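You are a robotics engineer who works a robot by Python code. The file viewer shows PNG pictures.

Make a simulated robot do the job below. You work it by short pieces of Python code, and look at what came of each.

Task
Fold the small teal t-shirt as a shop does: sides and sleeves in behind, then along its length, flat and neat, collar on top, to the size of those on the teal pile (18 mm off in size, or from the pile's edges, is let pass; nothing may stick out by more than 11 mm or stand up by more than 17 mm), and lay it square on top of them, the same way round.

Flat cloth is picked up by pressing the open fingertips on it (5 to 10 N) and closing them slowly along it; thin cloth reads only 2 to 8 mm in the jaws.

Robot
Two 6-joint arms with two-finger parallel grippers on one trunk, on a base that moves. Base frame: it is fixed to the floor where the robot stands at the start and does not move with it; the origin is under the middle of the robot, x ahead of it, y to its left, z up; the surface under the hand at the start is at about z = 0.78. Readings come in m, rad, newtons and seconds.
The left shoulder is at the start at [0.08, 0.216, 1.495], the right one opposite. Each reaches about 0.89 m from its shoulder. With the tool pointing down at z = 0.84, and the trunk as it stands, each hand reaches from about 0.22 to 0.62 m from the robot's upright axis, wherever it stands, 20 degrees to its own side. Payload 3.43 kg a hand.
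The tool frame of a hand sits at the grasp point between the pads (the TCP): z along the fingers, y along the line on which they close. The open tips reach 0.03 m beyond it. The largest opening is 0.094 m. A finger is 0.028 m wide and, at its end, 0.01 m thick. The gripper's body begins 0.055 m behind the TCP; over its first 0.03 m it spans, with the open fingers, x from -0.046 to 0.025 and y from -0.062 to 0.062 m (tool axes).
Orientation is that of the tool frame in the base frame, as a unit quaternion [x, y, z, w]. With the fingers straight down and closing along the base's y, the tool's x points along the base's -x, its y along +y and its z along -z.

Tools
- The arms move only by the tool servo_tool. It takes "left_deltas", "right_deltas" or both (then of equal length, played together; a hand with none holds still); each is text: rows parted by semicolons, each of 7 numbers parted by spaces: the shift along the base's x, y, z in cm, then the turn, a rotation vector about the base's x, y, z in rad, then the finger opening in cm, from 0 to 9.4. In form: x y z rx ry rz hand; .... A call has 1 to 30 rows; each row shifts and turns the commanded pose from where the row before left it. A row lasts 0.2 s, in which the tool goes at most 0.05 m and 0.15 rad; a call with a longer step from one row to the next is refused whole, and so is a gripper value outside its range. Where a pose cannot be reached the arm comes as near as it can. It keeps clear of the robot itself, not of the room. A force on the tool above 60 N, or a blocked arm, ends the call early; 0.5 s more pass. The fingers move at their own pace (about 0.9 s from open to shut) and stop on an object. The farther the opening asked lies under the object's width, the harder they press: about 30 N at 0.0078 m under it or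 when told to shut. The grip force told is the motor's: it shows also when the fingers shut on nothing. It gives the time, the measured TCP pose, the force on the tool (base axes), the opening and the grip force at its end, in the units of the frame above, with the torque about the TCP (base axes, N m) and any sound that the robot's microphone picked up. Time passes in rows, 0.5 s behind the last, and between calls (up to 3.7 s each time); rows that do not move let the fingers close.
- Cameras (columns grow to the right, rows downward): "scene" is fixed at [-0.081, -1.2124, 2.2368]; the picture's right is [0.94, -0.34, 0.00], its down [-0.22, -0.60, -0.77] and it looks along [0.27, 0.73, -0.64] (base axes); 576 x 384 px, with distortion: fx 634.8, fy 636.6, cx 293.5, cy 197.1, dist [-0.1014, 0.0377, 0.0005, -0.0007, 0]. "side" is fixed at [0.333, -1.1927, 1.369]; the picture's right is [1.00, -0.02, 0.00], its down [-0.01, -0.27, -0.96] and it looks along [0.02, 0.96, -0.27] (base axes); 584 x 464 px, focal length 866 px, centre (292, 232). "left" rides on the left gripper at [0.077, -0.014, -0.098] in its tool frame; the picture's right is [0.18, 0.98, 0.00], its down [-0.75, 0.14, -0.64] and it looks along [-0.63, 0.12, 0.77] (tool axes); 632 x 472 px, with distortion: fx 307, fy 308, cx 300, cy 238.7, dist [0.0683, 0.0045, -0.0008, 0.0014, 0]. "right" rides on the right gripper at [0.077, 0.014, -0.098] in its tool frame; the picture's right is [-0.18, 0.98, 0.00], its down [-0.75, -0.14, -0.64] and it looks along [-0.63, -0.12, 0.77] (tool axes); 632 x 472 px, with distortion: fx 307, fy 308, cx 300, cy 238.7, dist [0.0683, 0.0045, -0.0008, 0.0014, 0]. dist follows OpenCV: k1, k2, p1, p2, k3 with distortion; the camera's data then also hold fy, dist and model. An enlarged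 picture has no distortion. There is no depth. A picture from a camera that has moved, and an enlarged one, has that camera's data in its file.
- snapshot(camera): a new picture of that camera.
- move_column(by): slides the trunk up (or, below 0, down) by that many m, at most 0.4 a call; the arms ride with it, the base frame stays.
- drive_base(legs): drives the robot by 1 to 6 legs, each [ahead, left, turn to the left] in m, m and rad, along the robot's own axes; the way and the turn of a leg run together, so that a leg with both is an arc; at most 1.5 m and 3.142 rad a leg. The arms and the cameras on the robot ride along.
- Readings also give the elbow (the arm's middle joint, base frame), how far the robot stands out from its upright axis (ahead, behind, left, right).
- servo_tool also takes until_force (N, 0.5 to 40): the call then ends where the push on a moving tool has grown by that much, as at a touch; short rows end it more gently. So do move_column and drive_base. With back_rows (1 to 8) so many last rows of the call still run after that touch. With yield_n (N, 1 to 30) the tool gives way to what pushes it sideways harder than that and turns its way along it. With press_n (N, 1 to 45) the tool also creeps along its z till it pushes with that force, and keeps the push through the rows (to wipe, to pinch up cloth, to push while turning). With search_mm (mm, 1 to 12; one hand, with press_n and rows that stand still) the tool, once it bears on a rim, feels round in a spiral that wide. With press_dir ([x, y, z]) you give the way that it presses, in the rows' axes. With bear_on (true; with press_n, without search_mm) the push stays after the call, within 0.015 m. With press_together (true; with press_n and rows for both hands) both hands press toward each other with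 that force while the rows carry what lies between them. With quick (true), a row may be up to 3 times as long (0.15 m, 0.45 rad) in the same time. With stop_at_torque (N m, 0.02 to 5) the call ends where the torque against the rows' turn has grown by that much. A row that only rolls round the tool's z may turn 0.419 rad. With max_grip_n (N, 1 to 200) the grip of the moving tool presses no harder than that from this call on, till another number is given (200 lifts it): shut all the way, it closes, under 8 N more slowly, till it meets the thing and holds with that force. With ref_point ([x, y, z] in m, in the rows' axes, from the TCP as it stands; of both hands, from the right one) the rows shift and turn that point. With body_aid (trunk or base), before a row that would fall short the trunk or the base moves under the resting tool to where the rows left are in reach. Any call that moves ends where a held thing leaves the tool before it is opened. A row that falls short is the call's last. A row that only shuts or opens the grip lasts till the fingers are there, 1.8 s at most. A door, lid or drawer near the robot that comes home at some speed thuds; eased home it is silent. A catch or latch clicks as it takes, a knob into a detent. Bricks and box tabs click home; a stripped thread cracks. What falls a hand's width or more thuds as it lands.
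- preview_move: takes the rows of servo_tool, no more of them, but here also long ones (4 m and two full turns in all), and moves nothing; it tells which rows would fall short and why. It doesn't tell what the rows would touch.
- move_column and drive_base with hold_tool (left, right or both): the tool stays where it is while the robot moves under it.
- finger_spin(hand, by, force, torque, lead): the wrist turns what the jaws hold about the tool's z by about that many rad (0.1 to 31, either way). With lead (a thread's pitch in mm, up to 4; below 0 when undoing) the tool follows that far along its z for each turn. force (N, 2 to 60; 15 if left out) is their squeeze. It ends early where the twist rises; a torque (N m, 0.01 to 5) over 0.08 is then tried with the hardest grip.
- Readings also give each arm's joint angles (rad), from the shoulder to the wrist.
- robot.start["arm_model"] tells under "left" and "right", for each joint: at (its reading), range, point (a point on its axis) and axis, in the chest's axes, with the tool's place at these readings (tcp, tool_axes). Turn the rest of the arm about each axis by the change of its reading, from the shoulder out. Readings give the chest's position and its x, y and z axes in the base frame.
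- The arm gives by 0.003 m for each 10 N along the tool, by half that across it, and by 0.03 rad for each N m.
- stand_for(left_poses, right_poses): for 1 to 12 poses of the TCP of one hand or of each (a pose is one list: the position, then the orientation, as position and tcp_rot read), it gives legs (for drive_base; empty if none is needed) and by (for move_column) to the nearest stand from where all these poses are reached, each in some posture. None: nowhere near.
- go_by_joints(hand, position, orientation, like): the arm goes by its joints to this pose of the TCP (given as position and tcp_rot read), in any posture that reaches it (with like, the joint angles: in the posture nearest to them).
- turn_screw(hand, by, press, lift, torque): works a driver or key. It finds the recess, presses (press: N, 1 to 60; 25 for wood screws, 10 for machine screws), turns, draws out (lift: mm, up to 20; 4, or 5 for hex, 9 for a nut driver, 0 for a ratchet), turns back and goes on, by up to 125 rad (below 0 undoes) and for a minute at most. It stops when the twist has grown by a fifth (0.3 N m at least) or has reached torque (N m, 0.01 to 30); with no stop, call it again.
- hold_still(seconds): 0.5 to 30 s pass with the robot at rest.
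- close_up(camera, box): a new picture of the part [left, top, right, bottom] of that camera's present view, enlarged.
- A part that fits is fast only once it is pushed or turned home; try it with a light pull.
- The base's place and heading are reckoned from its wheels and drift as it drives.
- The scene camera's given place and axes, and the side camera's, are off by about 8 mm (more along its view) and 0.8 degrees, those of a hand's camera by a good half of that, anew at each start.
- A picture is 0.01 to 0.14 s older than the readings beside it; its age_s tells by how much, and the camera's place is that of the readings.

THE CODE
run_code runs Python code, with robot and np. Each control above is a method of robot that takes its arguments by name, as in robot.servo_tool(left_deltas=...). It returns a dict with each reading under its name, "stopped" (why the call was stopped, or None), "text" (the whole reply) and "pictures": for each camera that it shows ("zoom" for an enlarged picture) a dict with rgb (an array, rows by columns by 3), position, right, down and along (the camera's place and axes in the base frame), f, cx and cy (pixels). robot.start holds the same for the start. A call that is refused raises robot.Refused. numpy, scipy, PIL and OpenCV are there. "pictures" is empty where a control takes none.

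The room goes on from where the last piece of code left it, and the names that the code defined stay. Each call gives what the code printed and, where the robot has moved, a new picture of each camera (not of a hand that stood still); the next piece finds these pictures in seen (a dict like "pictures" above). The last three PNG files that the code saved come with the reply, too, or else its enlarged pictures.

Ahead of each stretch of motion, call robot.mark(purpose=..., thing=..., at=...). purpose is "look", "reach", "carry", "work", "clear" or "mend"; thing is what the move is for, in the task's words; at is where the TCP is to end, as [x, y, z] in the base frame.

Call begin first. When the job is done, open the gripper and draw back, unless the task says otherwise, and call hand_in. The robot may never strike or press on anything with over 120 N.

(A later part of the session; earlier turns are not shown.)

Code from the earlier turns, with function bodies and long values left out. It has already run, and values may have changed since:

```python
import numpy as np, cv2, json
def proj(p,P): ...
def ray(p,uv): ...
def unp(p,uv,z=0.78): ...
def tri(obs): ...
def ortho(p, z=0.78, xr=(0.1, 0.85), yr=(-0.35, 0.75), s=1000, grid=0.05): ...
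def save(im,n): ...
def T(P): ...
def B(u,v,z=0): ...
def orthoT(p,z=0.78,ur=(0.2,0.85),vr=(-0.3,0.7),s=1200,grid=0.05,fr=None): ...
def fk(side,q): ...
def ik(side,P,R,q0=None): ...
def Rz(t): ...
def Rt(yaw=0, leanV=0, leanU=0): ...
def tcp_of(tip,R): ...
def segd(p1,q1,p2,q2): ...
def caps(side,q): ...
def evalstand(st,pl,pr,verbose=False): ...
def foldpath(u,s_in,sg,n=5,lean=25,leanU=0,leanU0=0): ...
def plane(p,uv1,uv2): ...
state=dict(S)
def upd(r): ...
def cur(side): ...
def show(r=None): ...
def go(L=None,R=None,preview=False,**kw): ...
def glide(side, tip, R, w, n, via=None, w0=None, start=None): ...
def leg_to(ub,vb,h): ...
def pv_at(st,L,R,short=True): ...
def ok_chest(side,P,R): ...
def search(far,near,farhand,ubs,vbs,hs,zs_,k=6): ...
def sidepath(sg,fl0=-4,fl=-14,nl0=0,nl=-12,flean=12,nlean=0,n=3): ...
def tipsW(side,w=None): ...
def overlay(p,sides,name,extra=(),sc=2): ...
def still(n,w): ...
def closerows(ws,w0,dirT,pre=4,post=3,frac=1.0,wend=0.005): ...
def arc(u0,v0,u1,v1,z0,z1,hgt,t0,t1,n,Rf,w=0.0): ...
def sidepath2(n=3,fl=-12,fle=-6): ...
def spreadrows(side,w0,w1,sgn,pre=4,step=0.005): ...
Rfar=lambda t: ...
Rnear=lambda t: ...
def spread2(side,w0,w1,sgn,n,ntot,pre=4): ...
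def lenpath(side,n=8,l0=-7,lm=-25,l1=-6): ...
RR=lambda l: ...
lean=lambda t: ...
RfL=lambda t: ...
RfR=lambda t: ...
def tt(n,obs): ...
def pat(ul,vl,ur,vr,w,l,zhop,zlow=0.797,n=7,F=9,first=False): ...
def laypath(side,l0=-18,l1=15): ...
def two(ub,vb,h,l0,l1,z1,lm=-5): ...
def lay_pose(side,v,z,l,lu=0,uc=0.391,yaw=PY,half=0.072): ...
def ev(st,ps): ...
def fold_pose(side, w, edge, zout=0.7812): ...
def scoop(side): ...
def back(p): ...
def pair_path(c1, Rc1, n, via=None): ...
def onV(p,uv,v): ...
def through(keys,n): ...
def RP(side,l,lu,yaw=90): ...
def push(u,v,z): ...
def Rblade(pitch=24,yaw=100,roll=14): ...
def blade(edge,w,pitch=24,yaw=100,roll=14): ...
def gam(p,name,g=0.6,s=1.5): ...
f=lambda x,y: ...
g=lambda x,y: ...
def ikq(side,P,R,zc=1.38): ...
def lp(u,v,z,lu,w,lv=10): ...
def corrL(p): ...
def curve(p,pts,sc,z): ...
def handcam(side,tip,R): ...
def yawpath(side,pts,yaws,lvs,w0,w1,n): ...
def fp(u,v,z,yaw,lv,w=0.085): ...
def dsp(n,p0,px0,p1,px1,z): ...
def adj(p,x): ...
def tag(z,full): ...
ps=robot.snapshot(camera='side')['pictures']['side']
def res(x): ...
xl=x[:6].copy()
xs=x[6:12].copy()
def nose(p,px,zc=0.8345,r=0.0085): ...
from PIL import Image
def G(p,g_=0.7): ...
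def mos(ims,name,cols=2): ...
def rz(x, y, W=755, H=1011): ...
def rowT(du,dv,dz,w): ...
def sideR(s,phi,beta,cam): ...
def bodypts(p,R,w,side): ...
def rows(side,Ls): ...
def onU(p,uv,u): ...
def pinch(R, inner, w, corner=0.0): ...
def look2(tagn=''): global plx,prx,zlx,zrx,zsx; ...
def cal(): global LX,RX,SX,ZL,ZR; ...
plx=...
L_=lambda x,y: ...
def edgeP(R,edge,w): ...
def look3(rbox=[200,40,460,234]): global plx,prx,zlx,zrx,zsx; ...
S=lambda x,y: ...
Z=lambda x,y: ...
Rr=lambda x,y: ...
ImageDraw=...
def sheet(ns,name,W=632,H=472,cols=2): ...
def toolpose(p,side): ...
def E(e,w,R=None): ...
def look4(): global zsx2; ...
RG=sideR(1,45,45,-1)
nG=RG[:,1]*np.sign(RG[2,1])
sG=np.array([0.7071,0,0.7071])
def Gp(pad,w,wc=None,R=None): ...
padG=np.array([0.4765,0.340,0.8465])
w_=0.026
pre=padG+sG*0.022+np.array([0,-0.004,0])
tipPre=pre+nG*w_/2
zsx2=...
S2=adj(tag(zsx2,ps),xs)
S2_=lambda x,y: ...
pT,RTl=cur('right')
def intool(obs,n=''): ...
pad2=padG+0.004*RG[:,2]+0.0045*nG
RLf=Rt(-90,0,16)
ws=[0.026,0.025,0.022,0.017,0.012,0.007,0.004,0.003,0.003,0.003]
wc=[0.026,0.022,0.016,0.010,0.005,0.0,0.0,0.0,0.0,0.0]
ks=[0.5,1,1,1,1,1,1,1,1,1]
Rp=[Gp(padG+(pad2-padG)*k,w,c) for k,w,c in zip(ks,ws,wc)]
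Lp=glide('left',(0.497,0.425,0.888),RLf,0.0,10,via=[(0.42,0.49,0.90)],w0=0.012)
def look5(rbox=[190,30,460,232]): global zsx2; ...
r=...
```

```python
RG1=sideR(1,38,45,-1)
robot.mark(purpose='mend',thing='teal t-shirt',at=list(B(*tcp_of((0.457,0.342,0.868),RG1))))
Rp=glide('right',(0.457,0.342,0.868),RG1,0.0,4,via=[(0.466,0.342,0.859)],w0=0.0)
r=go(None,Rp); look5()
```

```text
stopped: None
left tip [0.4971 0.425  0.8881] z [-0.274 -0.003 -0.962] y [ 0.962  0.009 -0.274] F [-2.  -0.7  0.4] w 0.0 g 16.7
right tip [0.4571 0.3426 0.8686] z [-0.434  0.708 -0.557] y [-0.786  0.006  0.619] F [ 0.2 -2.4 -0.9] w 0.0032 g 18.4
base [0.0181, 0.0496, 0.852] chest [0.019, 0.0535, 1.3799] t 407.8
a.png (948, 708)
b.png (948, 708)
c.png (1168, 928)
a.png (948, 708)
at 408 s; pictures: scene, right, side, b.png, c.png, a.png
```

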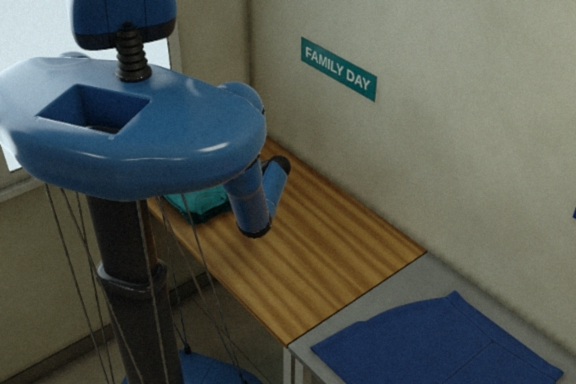

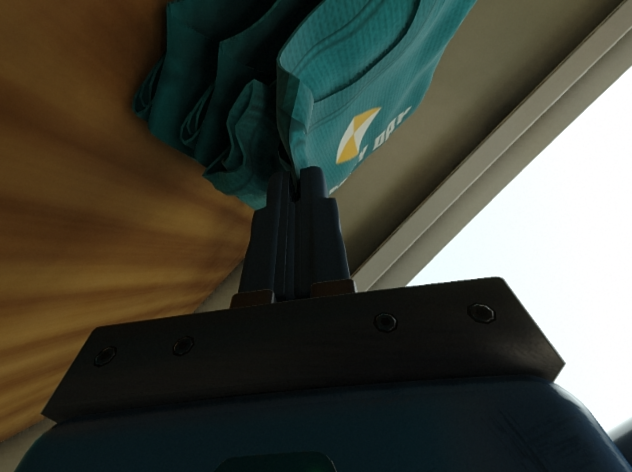

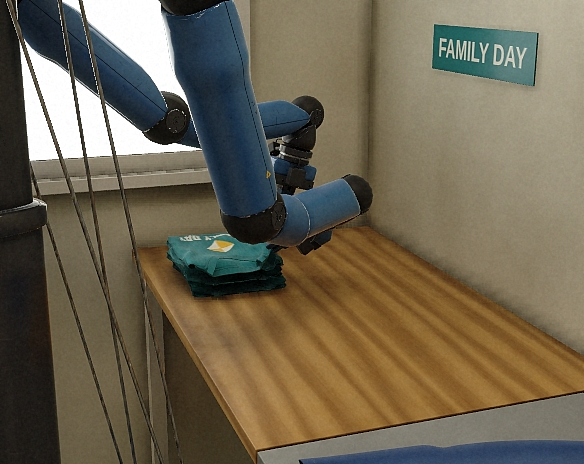

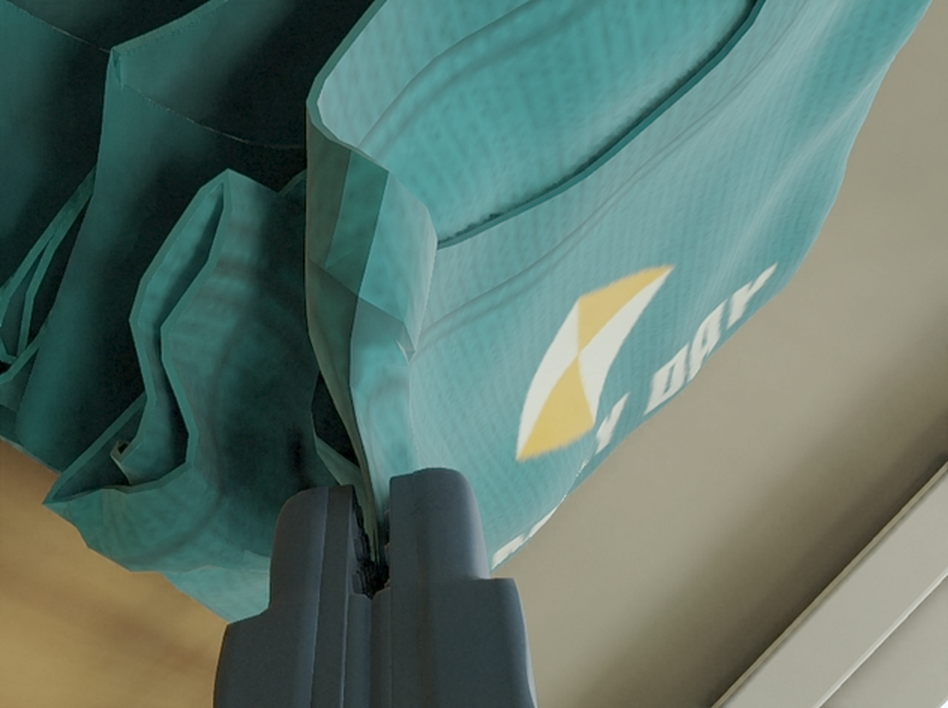

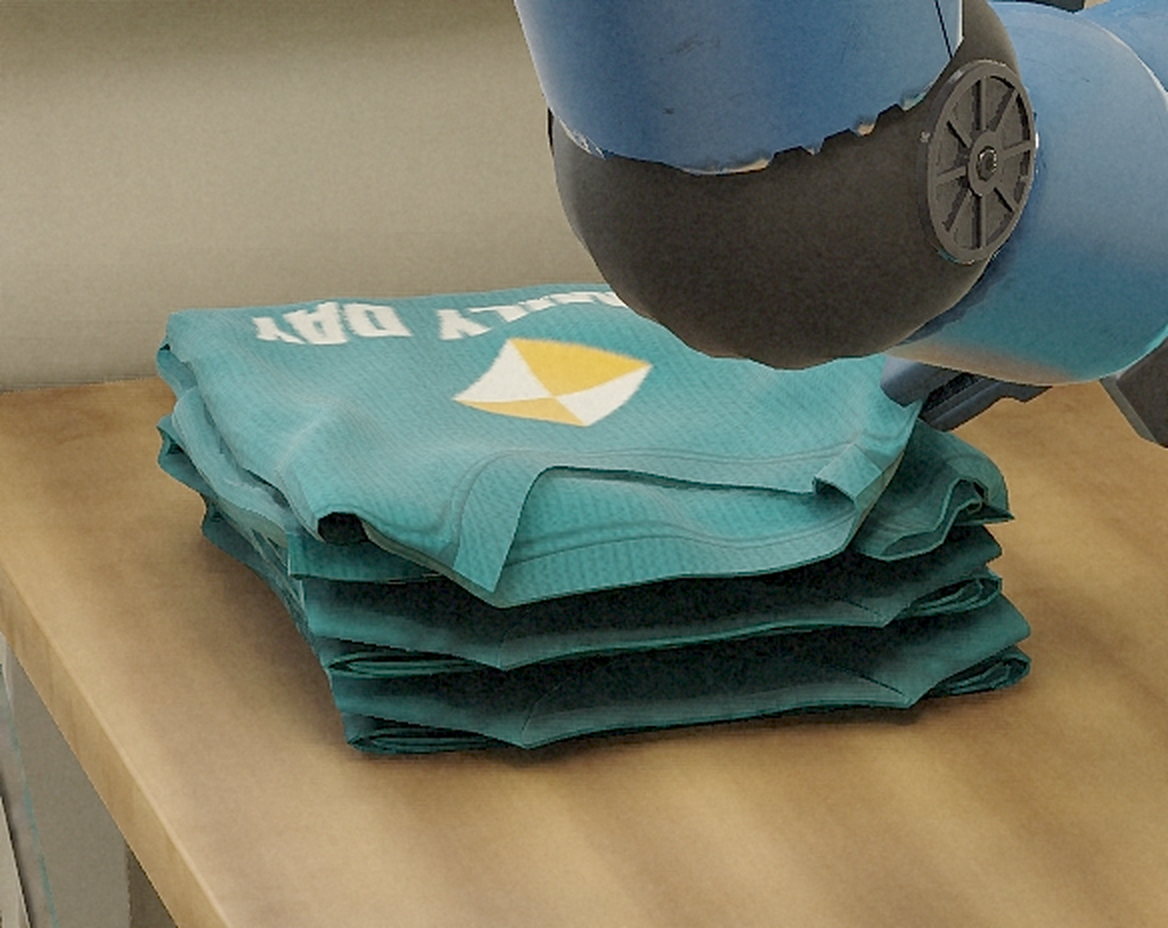

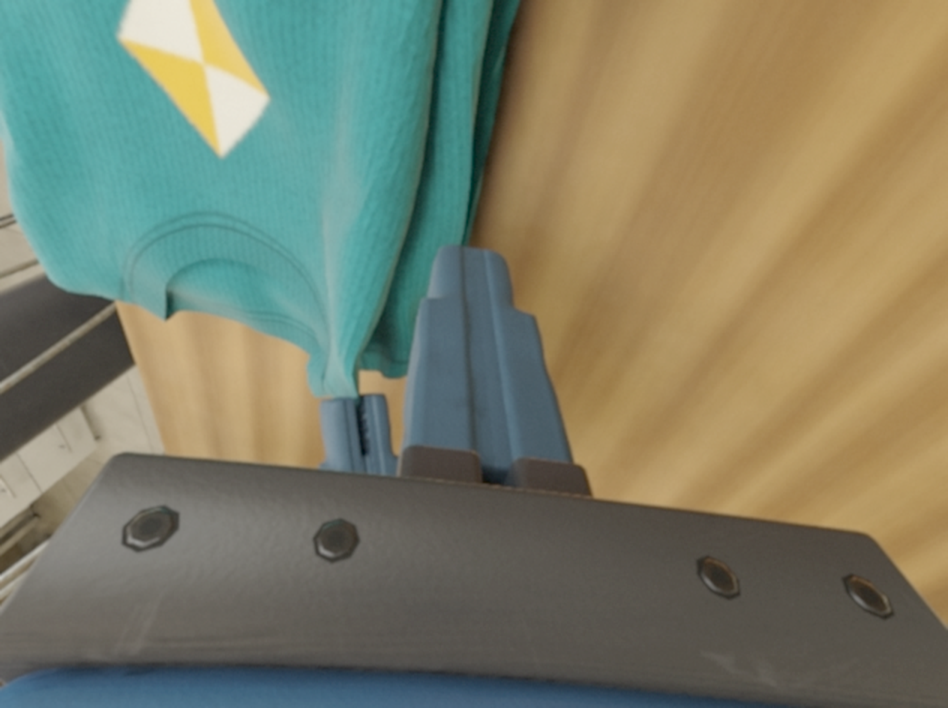

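```python
print([ (k,state[k]) for k in state if 'elbow' in k])
RG2=sideR(1,28,45,-1); tipH=(0.429,0.339,0.894)
Rp=glide('right',tipH,RG2,0.0,6,via=[(0.446,0.341,0.885)],w0=0.0)
Rp=Rp+[Rp[-1]]*2
Lp=glide('left',(0.466,0.368,0.853),RLf,0.0,8,via=[(0.497,0.40,0.884),(0.478,0.37,0.872)],w0=0.0)
r=go(Lp,Rp,preview=True)
L2=Lp+[(tcp_of(p,RLf),RLf,0.0) for p in [(0.460,0.368,0.840),(0.456,0.368,0.833),(0.446,0.368,0.833),(0.436,0.368,0.833)]]
r=go(L2,Rp+[Rp[-1]]*4,preview=True)
print(ikq('right',Rp[-1][0],RG2))
```

```text
[('left_elbow', [0.131, 0.405, 1.133]), ('right_elbow', [0.302, 0.078, 1.039])]
every row is in reach
every row is in reach
(array([-0.22,  0.13,  0.  ,  1.61,  0.85, -1.44, -0.6 ]), 0.0)
at 408 s; pictures: scene, side
```

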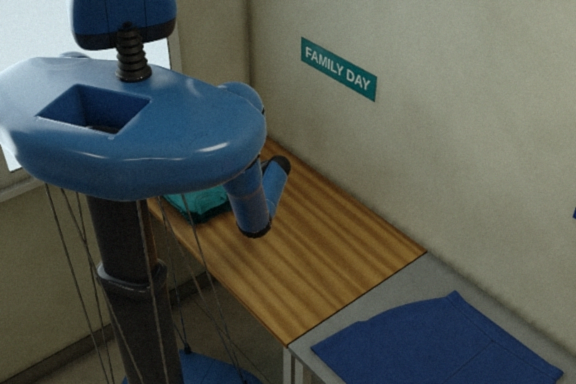

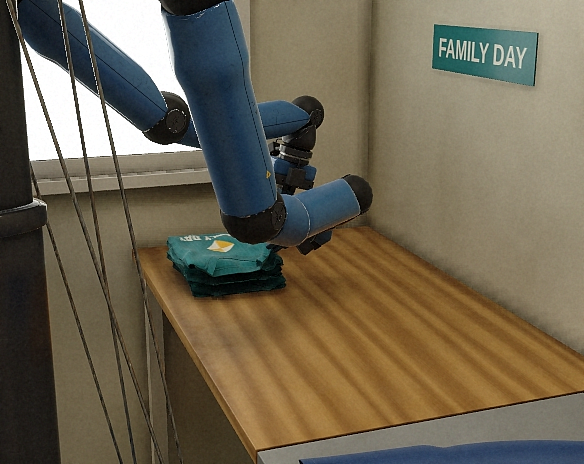

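```python
BX=[((-0.014,0.014),(-0.012,0.012),(0.005,0.03)),((-0.016,0.016),(-0.018,0.018),(-0.055,0.005)),((-0.046,0.025),(-0.062,0.062),(-0.085,-0.055)),((-0.046,0.045),(-0.062,0.062),(-0.15,-0.085))]
def hpts(p,R):
    out=[]
    for b in BX:
        gr=np.stack(np.meshgrid(*[np.linspace(lo,hi,max(2,int((hi-lo)/0.004))) for lo,hi in b]),-1).reshape(-1,3); out.append(gr)
    return p+np.vstack(out)@R.T
def hgap(A,Bq):
    P=(hpts(A[0],A[1])-Bq[0])@Bq[1]; best=9
    for b in BX:
        lo=np.array([c[0] for c in b]); hi=np.array([c[1] for c in b])
        best=min(best,np.linalg.norm(np.maximum(0,np.maximum(lo-P,P-hi)),axis=1).min())
    return round(best,4)
for lv,vt in [(0,0.368),(0,0.378),(6,0.368),(10,0.364),(10,0.37)]:
    Rl=Rt(-90,lv,16)
    for tipH in [(0.429,0.339,0.894),(0.426,0.337,0.887),(0.421,0.336,0.884)]:
        print(lv,vt,tipH,[hgap((tcp_of(tipH,RG2),RG2),(tcp_of(p,Rl),Rl)) for p in [(0.466,vt,0.853),(0.456,vt,0.834),(0.436,vt,0.834)]])
```

```text
0 0.368 (0.429, 0.339, 0.894) [np.float64(0.0096), np.float64(0.0), np.float64(0.0)]
0 0.368 (0.426, 0.337, 0.887) [np.float64(0.0126), np.float64(0.0014), np.float64(0.0)]
0 0.368 (0.421, 0.336, 0.884) [np.float64(0.0136), np.float64(0.0052), np.float64(0.0015)]
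0 0.378 (0.429, 0.339, 0.894) [np.float64(0.0165), np.float64(0.0024), np.float64(0.0)]
0 0.378 (0.426, 0.337, 0.887) [np.float64(0.022), np.float64(0.0085), np.float64(0.0047)]
0 0.378 (0.421, 0.336, 0.884) [np.float64(0.0236), np.float64(0.012), np.float64(0.0081)]
6 0.368 (0.429, 0.339, 0.894) [np.float64(0.0163), np.float64(0.0047), np.float64(0.0012)]
6 0.368 (0.426, 0.337, 0.887) [np.float64(0.0177), np.float64(0.0114), np.float64(0.0072)]
6 0.368 (0.421, 0.336, 0.884) [np.float64(0.0217), np.float64(0.0153), np.float64(0.011)]
10 0.364 (0.429, 0.339, 0.894) [np.float64(0.0156), np.float64(0.0083), np.float64(0.004)]
10 0.364 (0.426, 0.337, 0.887) [np.float64(0.0167), np.float64(0.015), np.float64(0.0106)]
10 0.364 (0.421, 0.336, 0.884) [np.float64(0.0209), np.float64(0.0183), np.float64(0.011)]
10 0.37 (0.429, 0.339, 0.894) [np.float64(0.0186), np.float64(0.0125), np.float64(0.0086)]
10 0.37 (0.426, 0.337, 0.887) [np.float64(0.0198), np.float64(0.0193), np.float64(0.0148)]
10 0.37 (0.421, 0.336, 0.884) [np.float64(0.0237), np.float64(0.0222), np.float64(0.017)]
at 408 s; pictures: none, as the robot has not moved
```

```python
RLf=Rt(-90,9,16); tipH=(0.423,0.337,0.886)
robot.mark(purpose='mend',thing='teal t-shirt',at=list(B(*tcp_of((0.468,0.366,0.856),RLf))))
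Rp=glide('right',tipH,RG2,0.0,6,via=[(0.443,0.340,0.883)],w0=0.0)
Rp=Rp+[Rp[-1]]*2
Lp=glide('left',(0.468,0.366,0.856),RLf,0.0,8,via=[(0.499,0.40,0.884),(0.482,0.37,0.872)],w0=0.0)
print([hgap(a_,b_) for a_,b_ in zip(Rp,Lp)])
r=go(Lp,Rp,preview=True)
if 'short' not in r['text']:
    r=go(Lp,Rp); look3([110,0,410,224]); zl_=robot.close_up(camera='left',box=[170,40,450,250])['pictures']['zoom']; gam(zl_,'a.png',0.6,1.5)
```

```text
[np.float64(0.0581), np.float64(0.0505), np.float64(0.0429), np.float64(0.0375), np.float64(0.0315), np.float64(0.0266), np.float64(0.0233), np.float64(0.021)]
every row is in reach
stopped: None
left tip [0.4675 0.366  0.8563] z [-0.275 -0.145 -0.95 ] y [ 0.961 -0.043 -0.272] F [-0.4  0.4  0.8] w 0.0 g 17.1
right tip [0.4227 0.3364 0.8857] z [-0.331  0.708 -0.624] y [-0.884 -0.     0.468] F [ 1.3 -3.1 -0.8] w 0.0032 g 19.5
base [0.0181, 0.0496, 0.852] chest [0.0189, 0.0537, 1.3799] t 409.7
a.png (948, 708)
b.png (948, 708)
c.png (1168, 928)
a.png (948, 708)
at 410 s; pictures: scene, right, left, side, b.png, c.png, a.png
```

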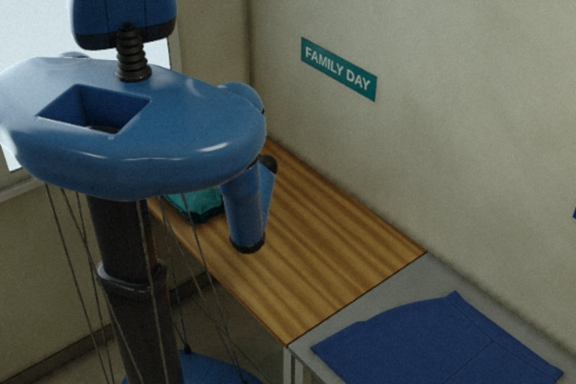

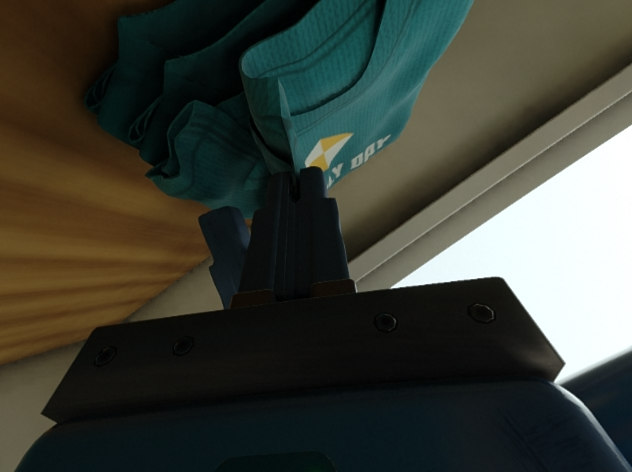

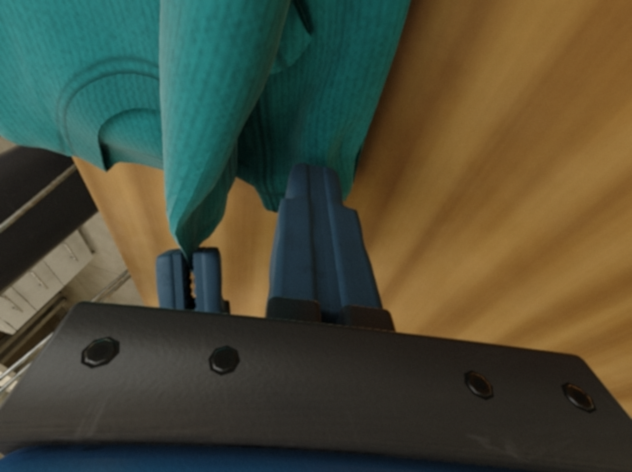

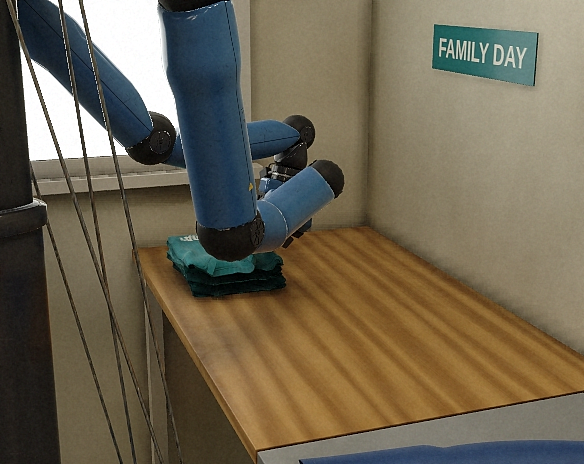

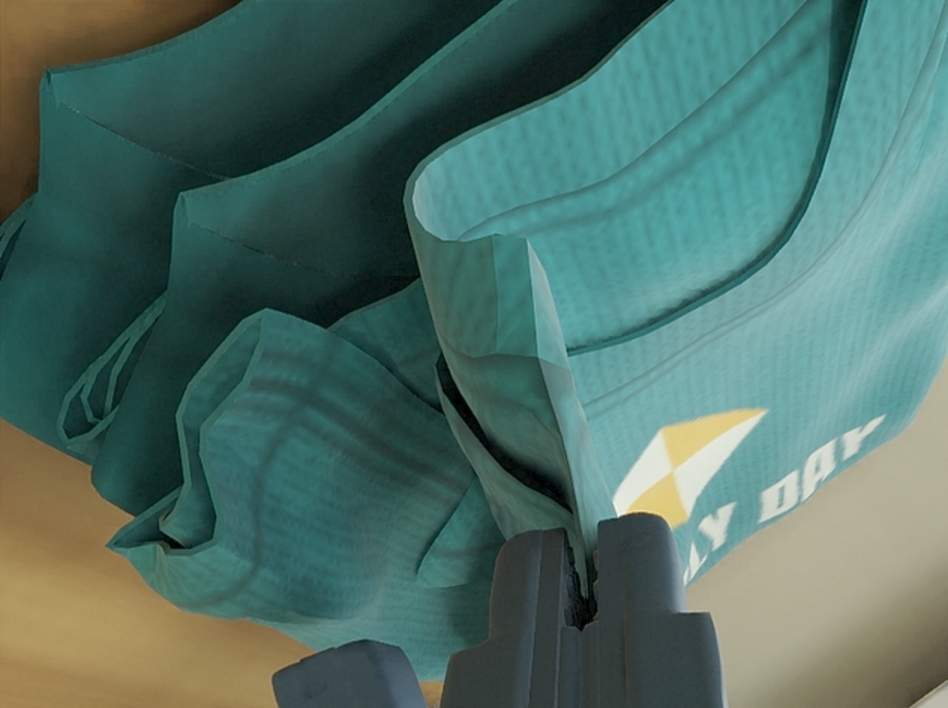

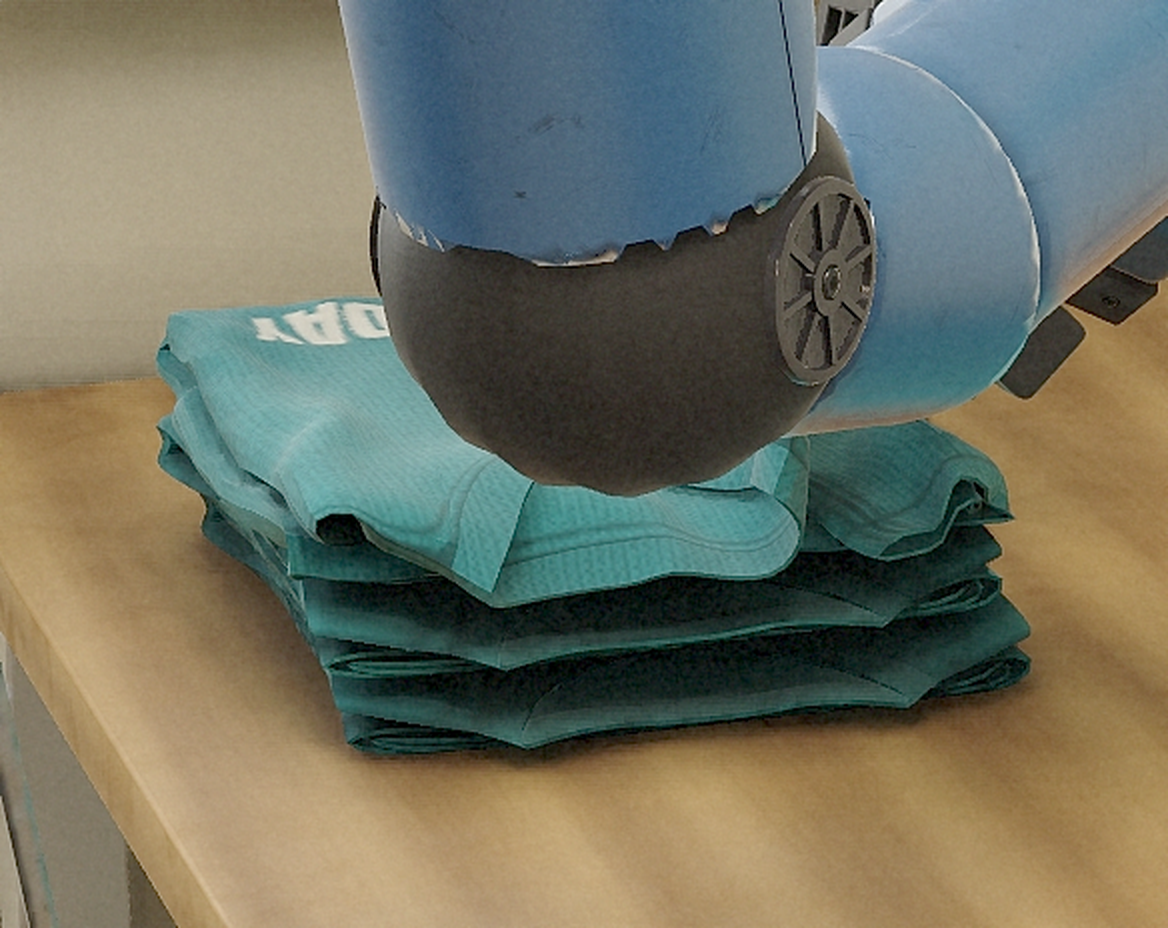

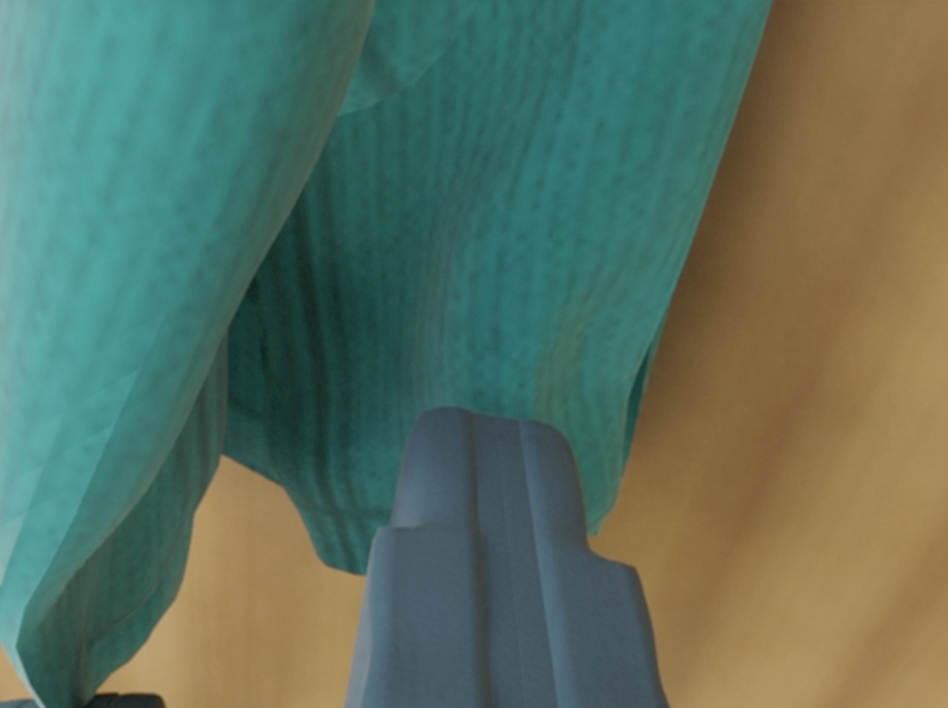

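```python
pts=[(0.463,0.366,0.850),(0.458,0.366,0.843),(0.455,0.366,0.837),(0.4525,0.366,0.834),(0.448,0.366,0.8335),(0.4435,0.366,0.8335),(0.439,0.366,0.8335),(0.436,0.366,0.8335)]
robot.mark(purpose='mend',thing='teal t-shirt',at=list(B(*tcp_of(pts[-1],RLf))))
Lp=[(tcp_of(p,RLf),RLf,0.0) for p in pts]; HR=(tcp_of(tipH,RG2),RG2)
print([hgap(HR,b_) for b_ in Lp])
def look6():
    global zl_
    look3([110,0,410,224]); zl_=robot.close_up(camera='left',box=[170,20,490,260])['pictures']['zoom']; gam(zl_,'a.png',0.6,1.5)
r=go(Lp,None,preview=True)
if 'short' not in r['text']:
    r=go(Lp,None); look6()
```

```text
[np.float64(0.018), np.float64(0.0162), np.float64(0.0159), np.float64(0.0152), np.float64(0.0129), np.float64(0.0116), np.float64(0.0116), np.float64(0.0115)]
every row is in reach
stopped: None
left tip [0.4369 0.3663 0.8337] z [-0.279 -0.152 -0.948] y [ 0.96  -0.044 -0.275] F [ 0.1 -0.6 -0.1] w 0.0 g 16.6
right tip [0.4228 0.3364 0.8858] z [-0.331  0.708 -0.624] y [-0.884 -0.     0.468] F [ 1.3 -3.  -0.8] w 0.0032 g 19.2
base [0.0181, 0.0496, 0.852] chest [0.019, 0.0536, 1.3799] t 411.6
a.png (948, 708)
b.png (948, 708)
c.png (1168, 928)
a.png (948, 708)
at 412 s; pictures: scene, left, side, b.png, c.png, a.png
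```

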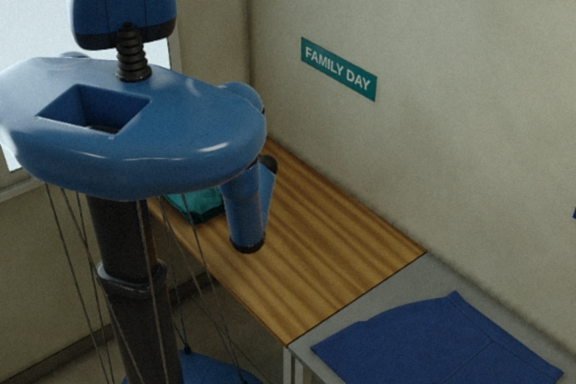

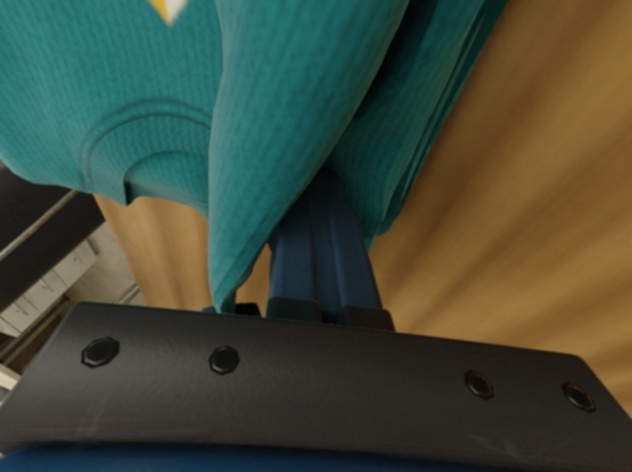

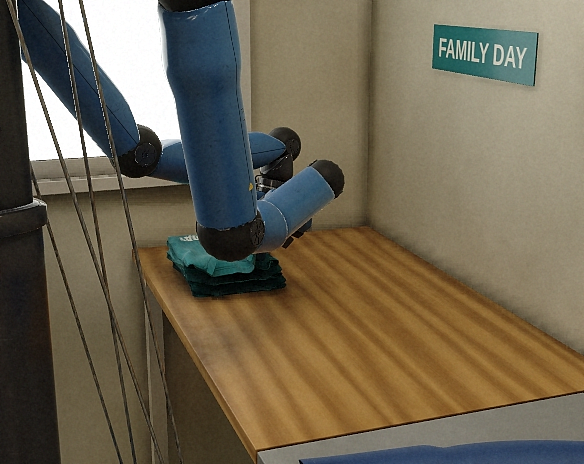

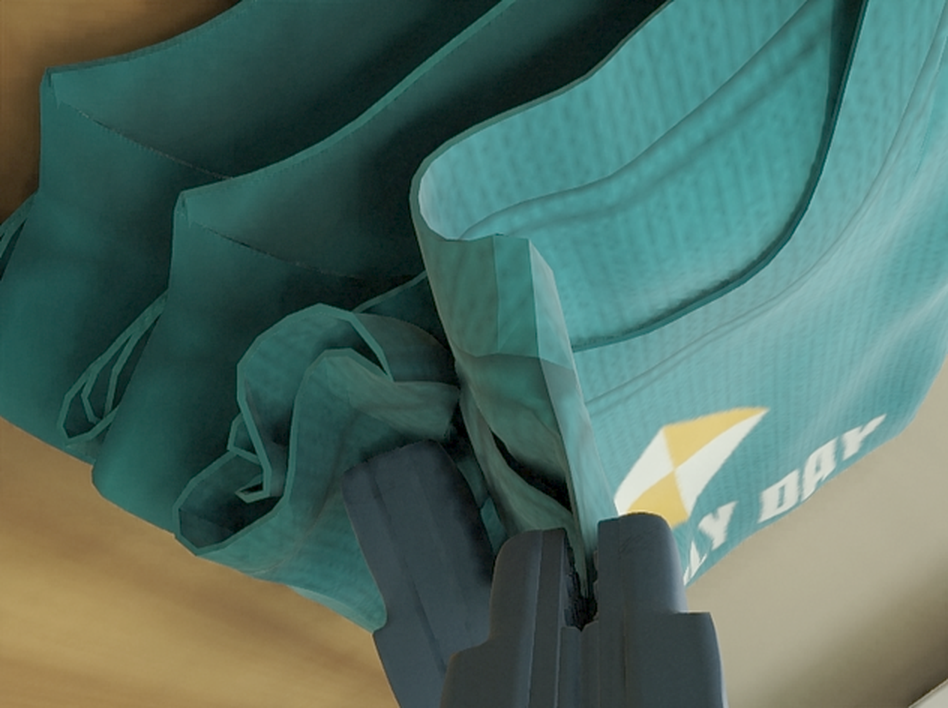

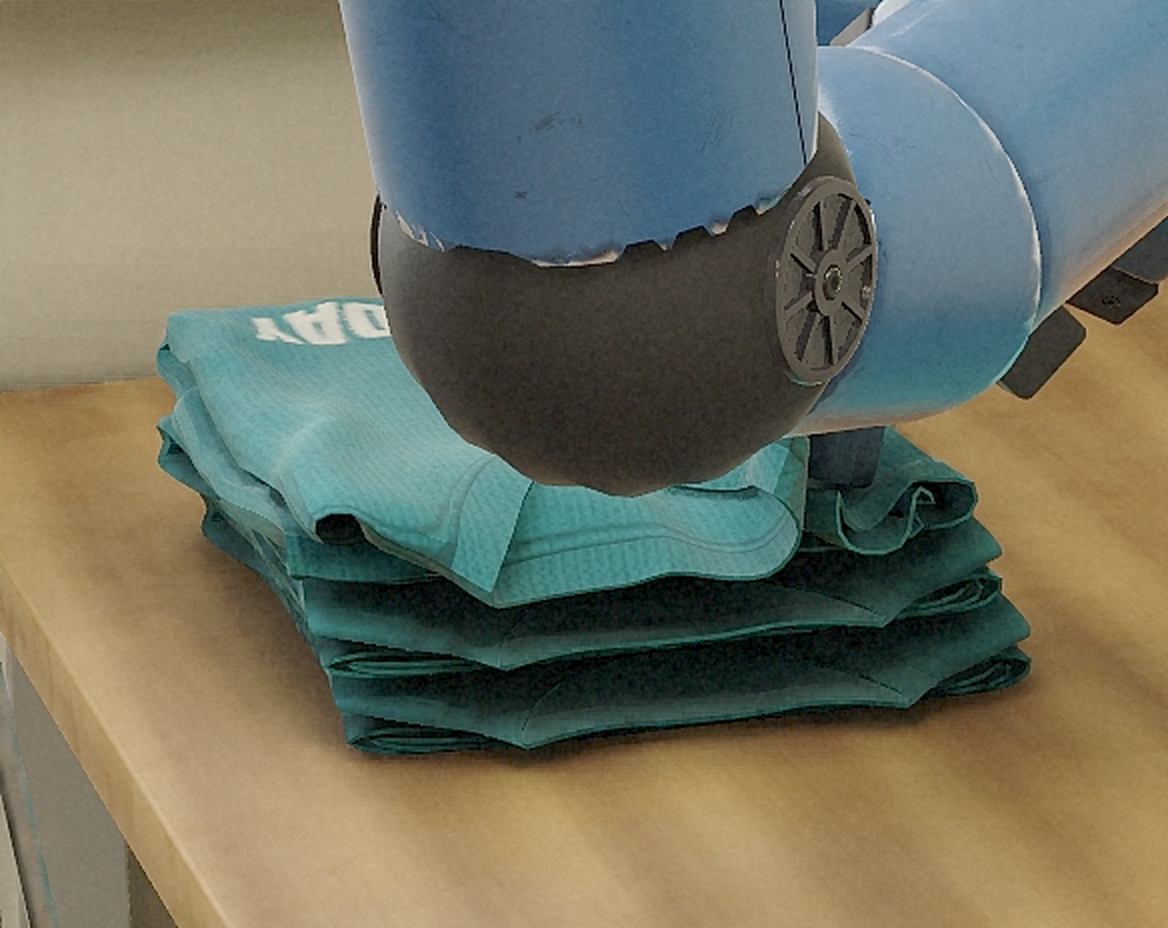

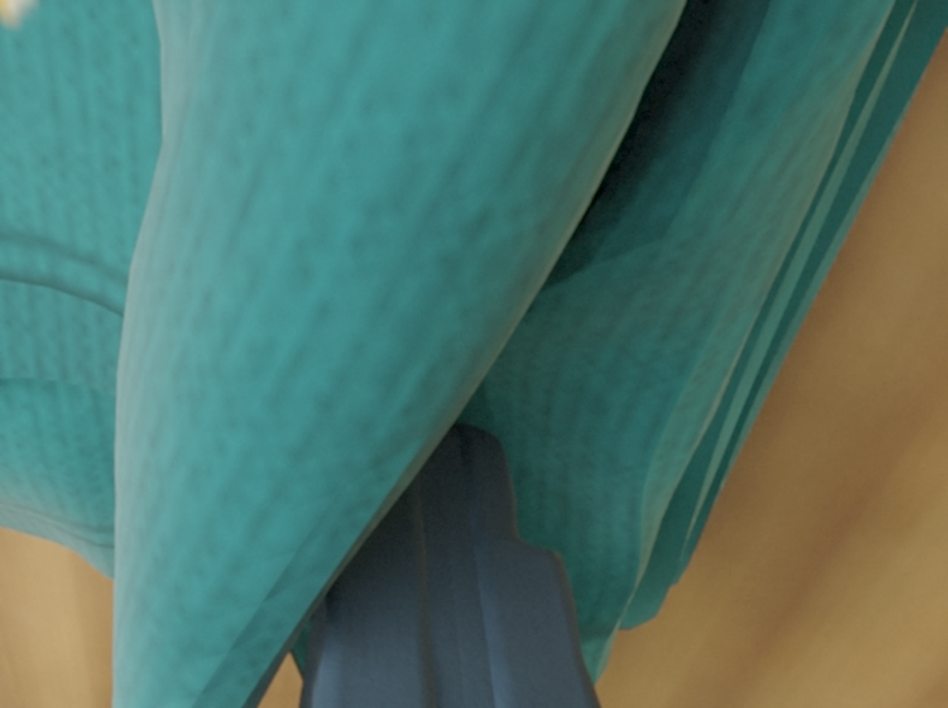

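```python
pts=[(0.4365,0.366,0.837),(0.4385,0.367,0.843),(0.444,0.369,0.851),(0.454,0.372,0.858),(0.466,0.376,0.862)]
robot.mark(purpose='clear',thing='teal t-shirt',at=list(B(*tcp_of(pts[-1],RLf))))
Lp=[(tcp_of(p,RLf),RLf,0.0) for p in pts]
print([hgap(HR,b_) for b_ in Lp])
r=go(Lp,None); look6()
```

```text
[np.float64(0.011), np.float64(0.0111), np.float64(0.0118), np.float64(0.0148), np.float64(0.0252)]
stopped: None
left tip [0.4648 0.3753 0.8617] z [-0.275 -0.151 -0.95 ] y [ 0.962 -0.045 -0.271] F [-2.1 -0.7 -0.1] w 0.0 g 16.5
right tip [0.4225 0.3364 0.8859] z [-0.331  0.708 -0.624] y [-0.884 -0.     0.468] F [ 2.  -2.3 -0.8] w 0.0032 g 18.3
base [0.0181, 0.0496, 0.852] chest [0.0186, 0.0535, 1.3799] t 413.3
a.png (948, 708)
b.png (948, 708)
c.png (1168, 928)
a.png (948, 708)
at 413 s; pictures: scene, left, side, b.png, c.png, a.png
```

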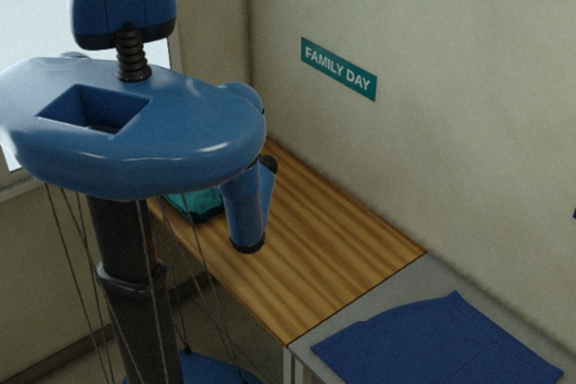

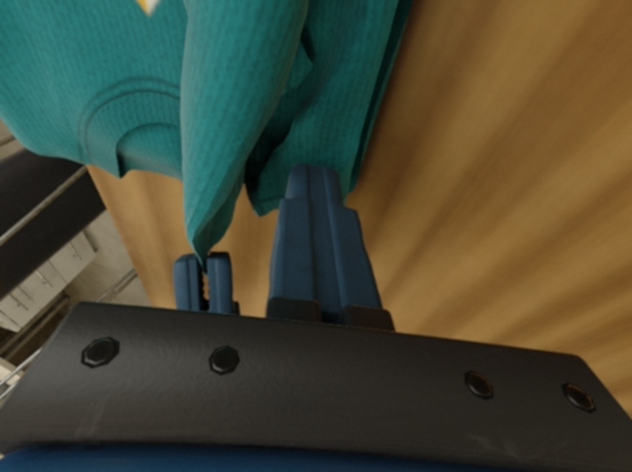

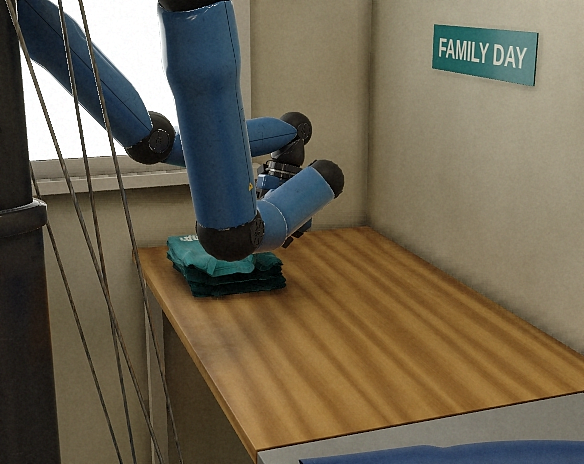

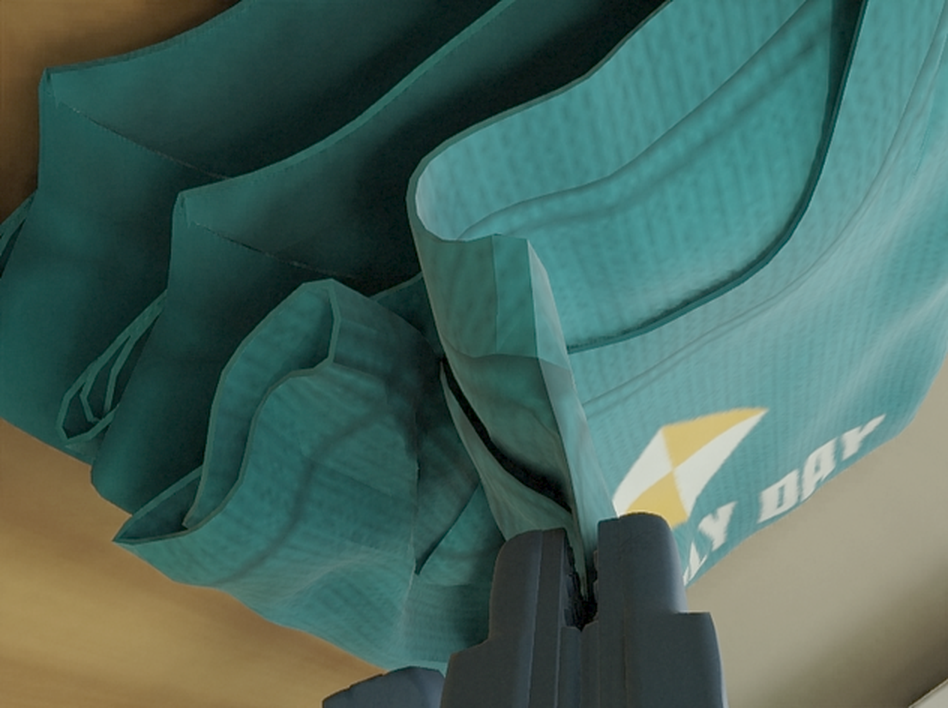

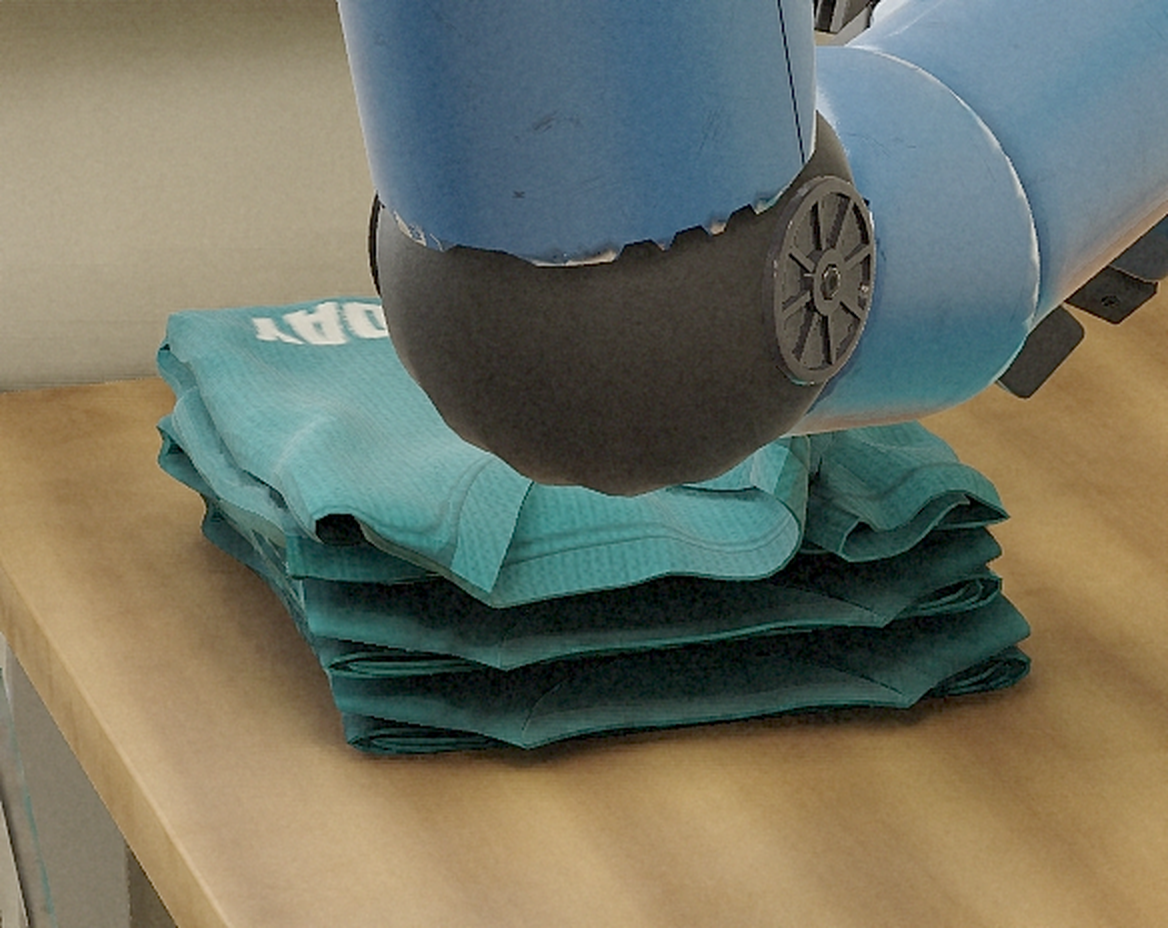

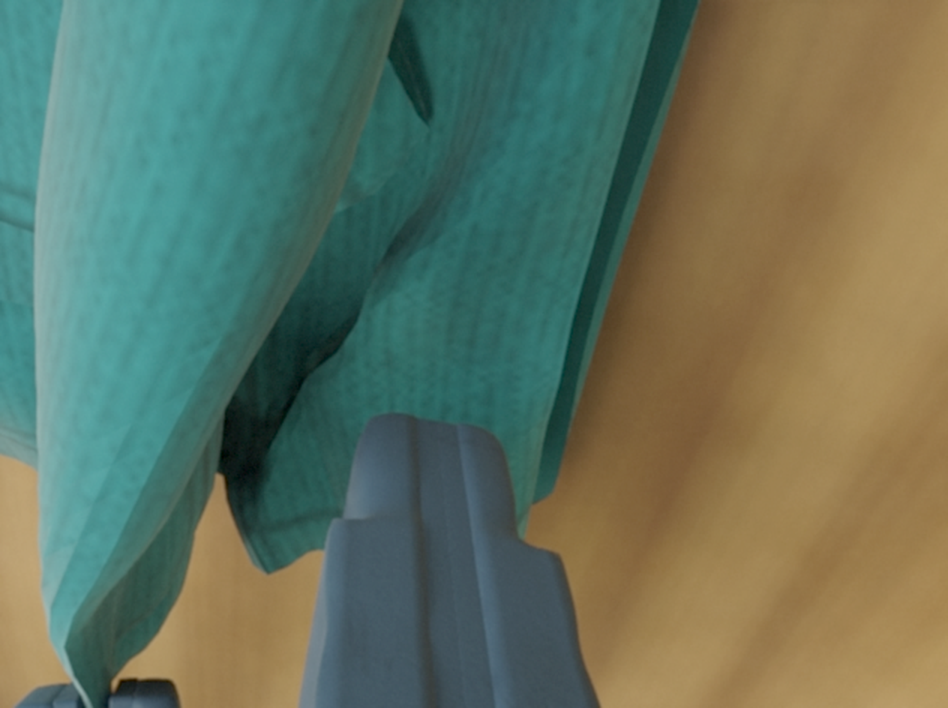

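```python
ZL2=adj(tag(zl_,plx),xl); Z2=lambda x,y:(ZL2,f(x,y))
tt('lip',[S(1007,517),Rr(114,543)])
tt('flap corner top',[S(860,519),Rr(333,362)])
tt('flap corner low',[S(838,553),Rr(330,280),Z2(268,572)])
tt('flap hem crest',[S(962,491),Rr(232,497)])
tt('sleeve corner',[Rr(416,571),Z2(429,123)])
print('fold line')
for uv in [(528,530),(545,430),(565,340),(590,240),(620,130),(655,10)]:
    print(uv,[T(unp(ZL2,f(*uv),z)).round(4) for z in (0.827,0.833)])
print('ridge (left view) projected into right')
im=Image.fromarray((255*(ZR['rgb']/255.)**0.55).astype(np.uint8)).resize((1264,944),Image.LANCZOS); d=ImageDraw.Draw(im)
for uv in [(265,470),(308,380),(360,320),(400,262),(440,225)]:
    for z,c in ((0.834,'blue'),(0.839,'yellow'),(0.844,'red'),(0.849,'white')):
        P=unp(ZL2,f(*uv),z); q=np.array(proj(ZR,P)).ravel()*2; d.ellipse([q[0]-3,q[1]-3,q[0]+3,q[1]+3],fill=c)
    print(uv,T(unp(ZL2,f(*uv),0.841)).round(4))
im.save('a.png')
q1=robot.close_up(camera='side',box=[245,250,295,290])['pictures']['zoom']; gam(q1,'b.png',0.55,1.5)
```

```text
lip [0.4799 0.329  0.8309] [0.0001 0.0001]
flap corner top [0.4332 0.3144 0.8398] [0.0006 0.0006]
flap corner low [0.429  0.3152 0.8292] [0.0027 0.0021 0.0042]
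flap hem crest [0.4575 0.3085 0.8482] [0.0024 0.0024]
sleeve corner [0.4534 0.4152 0.8301] [0.0011 0.0011]
fold line
(528, 530) [array([0.4858, 0.3468, 0.827 ]), array([0.4858, 0.3517, 0.833 ])]
(545, 430) [array([0.4832, 0.3697, 0.827 ]), array([0.4832, 0.3737, 0.833 ])]
(565, 340) [array([0.4819, 0.3872, 0.827 ]), array([0.482 , 0.3905, 0.833 ])]
(590, 240) [array([0.4811, 0.4038, 0.827 ]), array([0.4813, 0.4064, 0.833 ])]
(620, 130) [array([0.4807, 0.4193, 0.827 ]), array([0.4809, 0.4212, 0.833 ])]
(655, 10) [array([0.4806, 0.4336, 0.827 ]), array([0.4808, 0.4349, 0.833 ])]
ridge (left view) projected into right
(265, 470) [0.4361 0.3538 0.841 ]
(308, 380) [0.443  0.3754 0.841 ]
(360, 320) [0.4507 0.3887 0.841 ]
(400, 262) [0.4557 0.3996 0.841 ]
(440, 225) [0.4607 0.4064 0.841 ]
b.png (876, 696)
at 413 s; pictures: a.png, b.png
```

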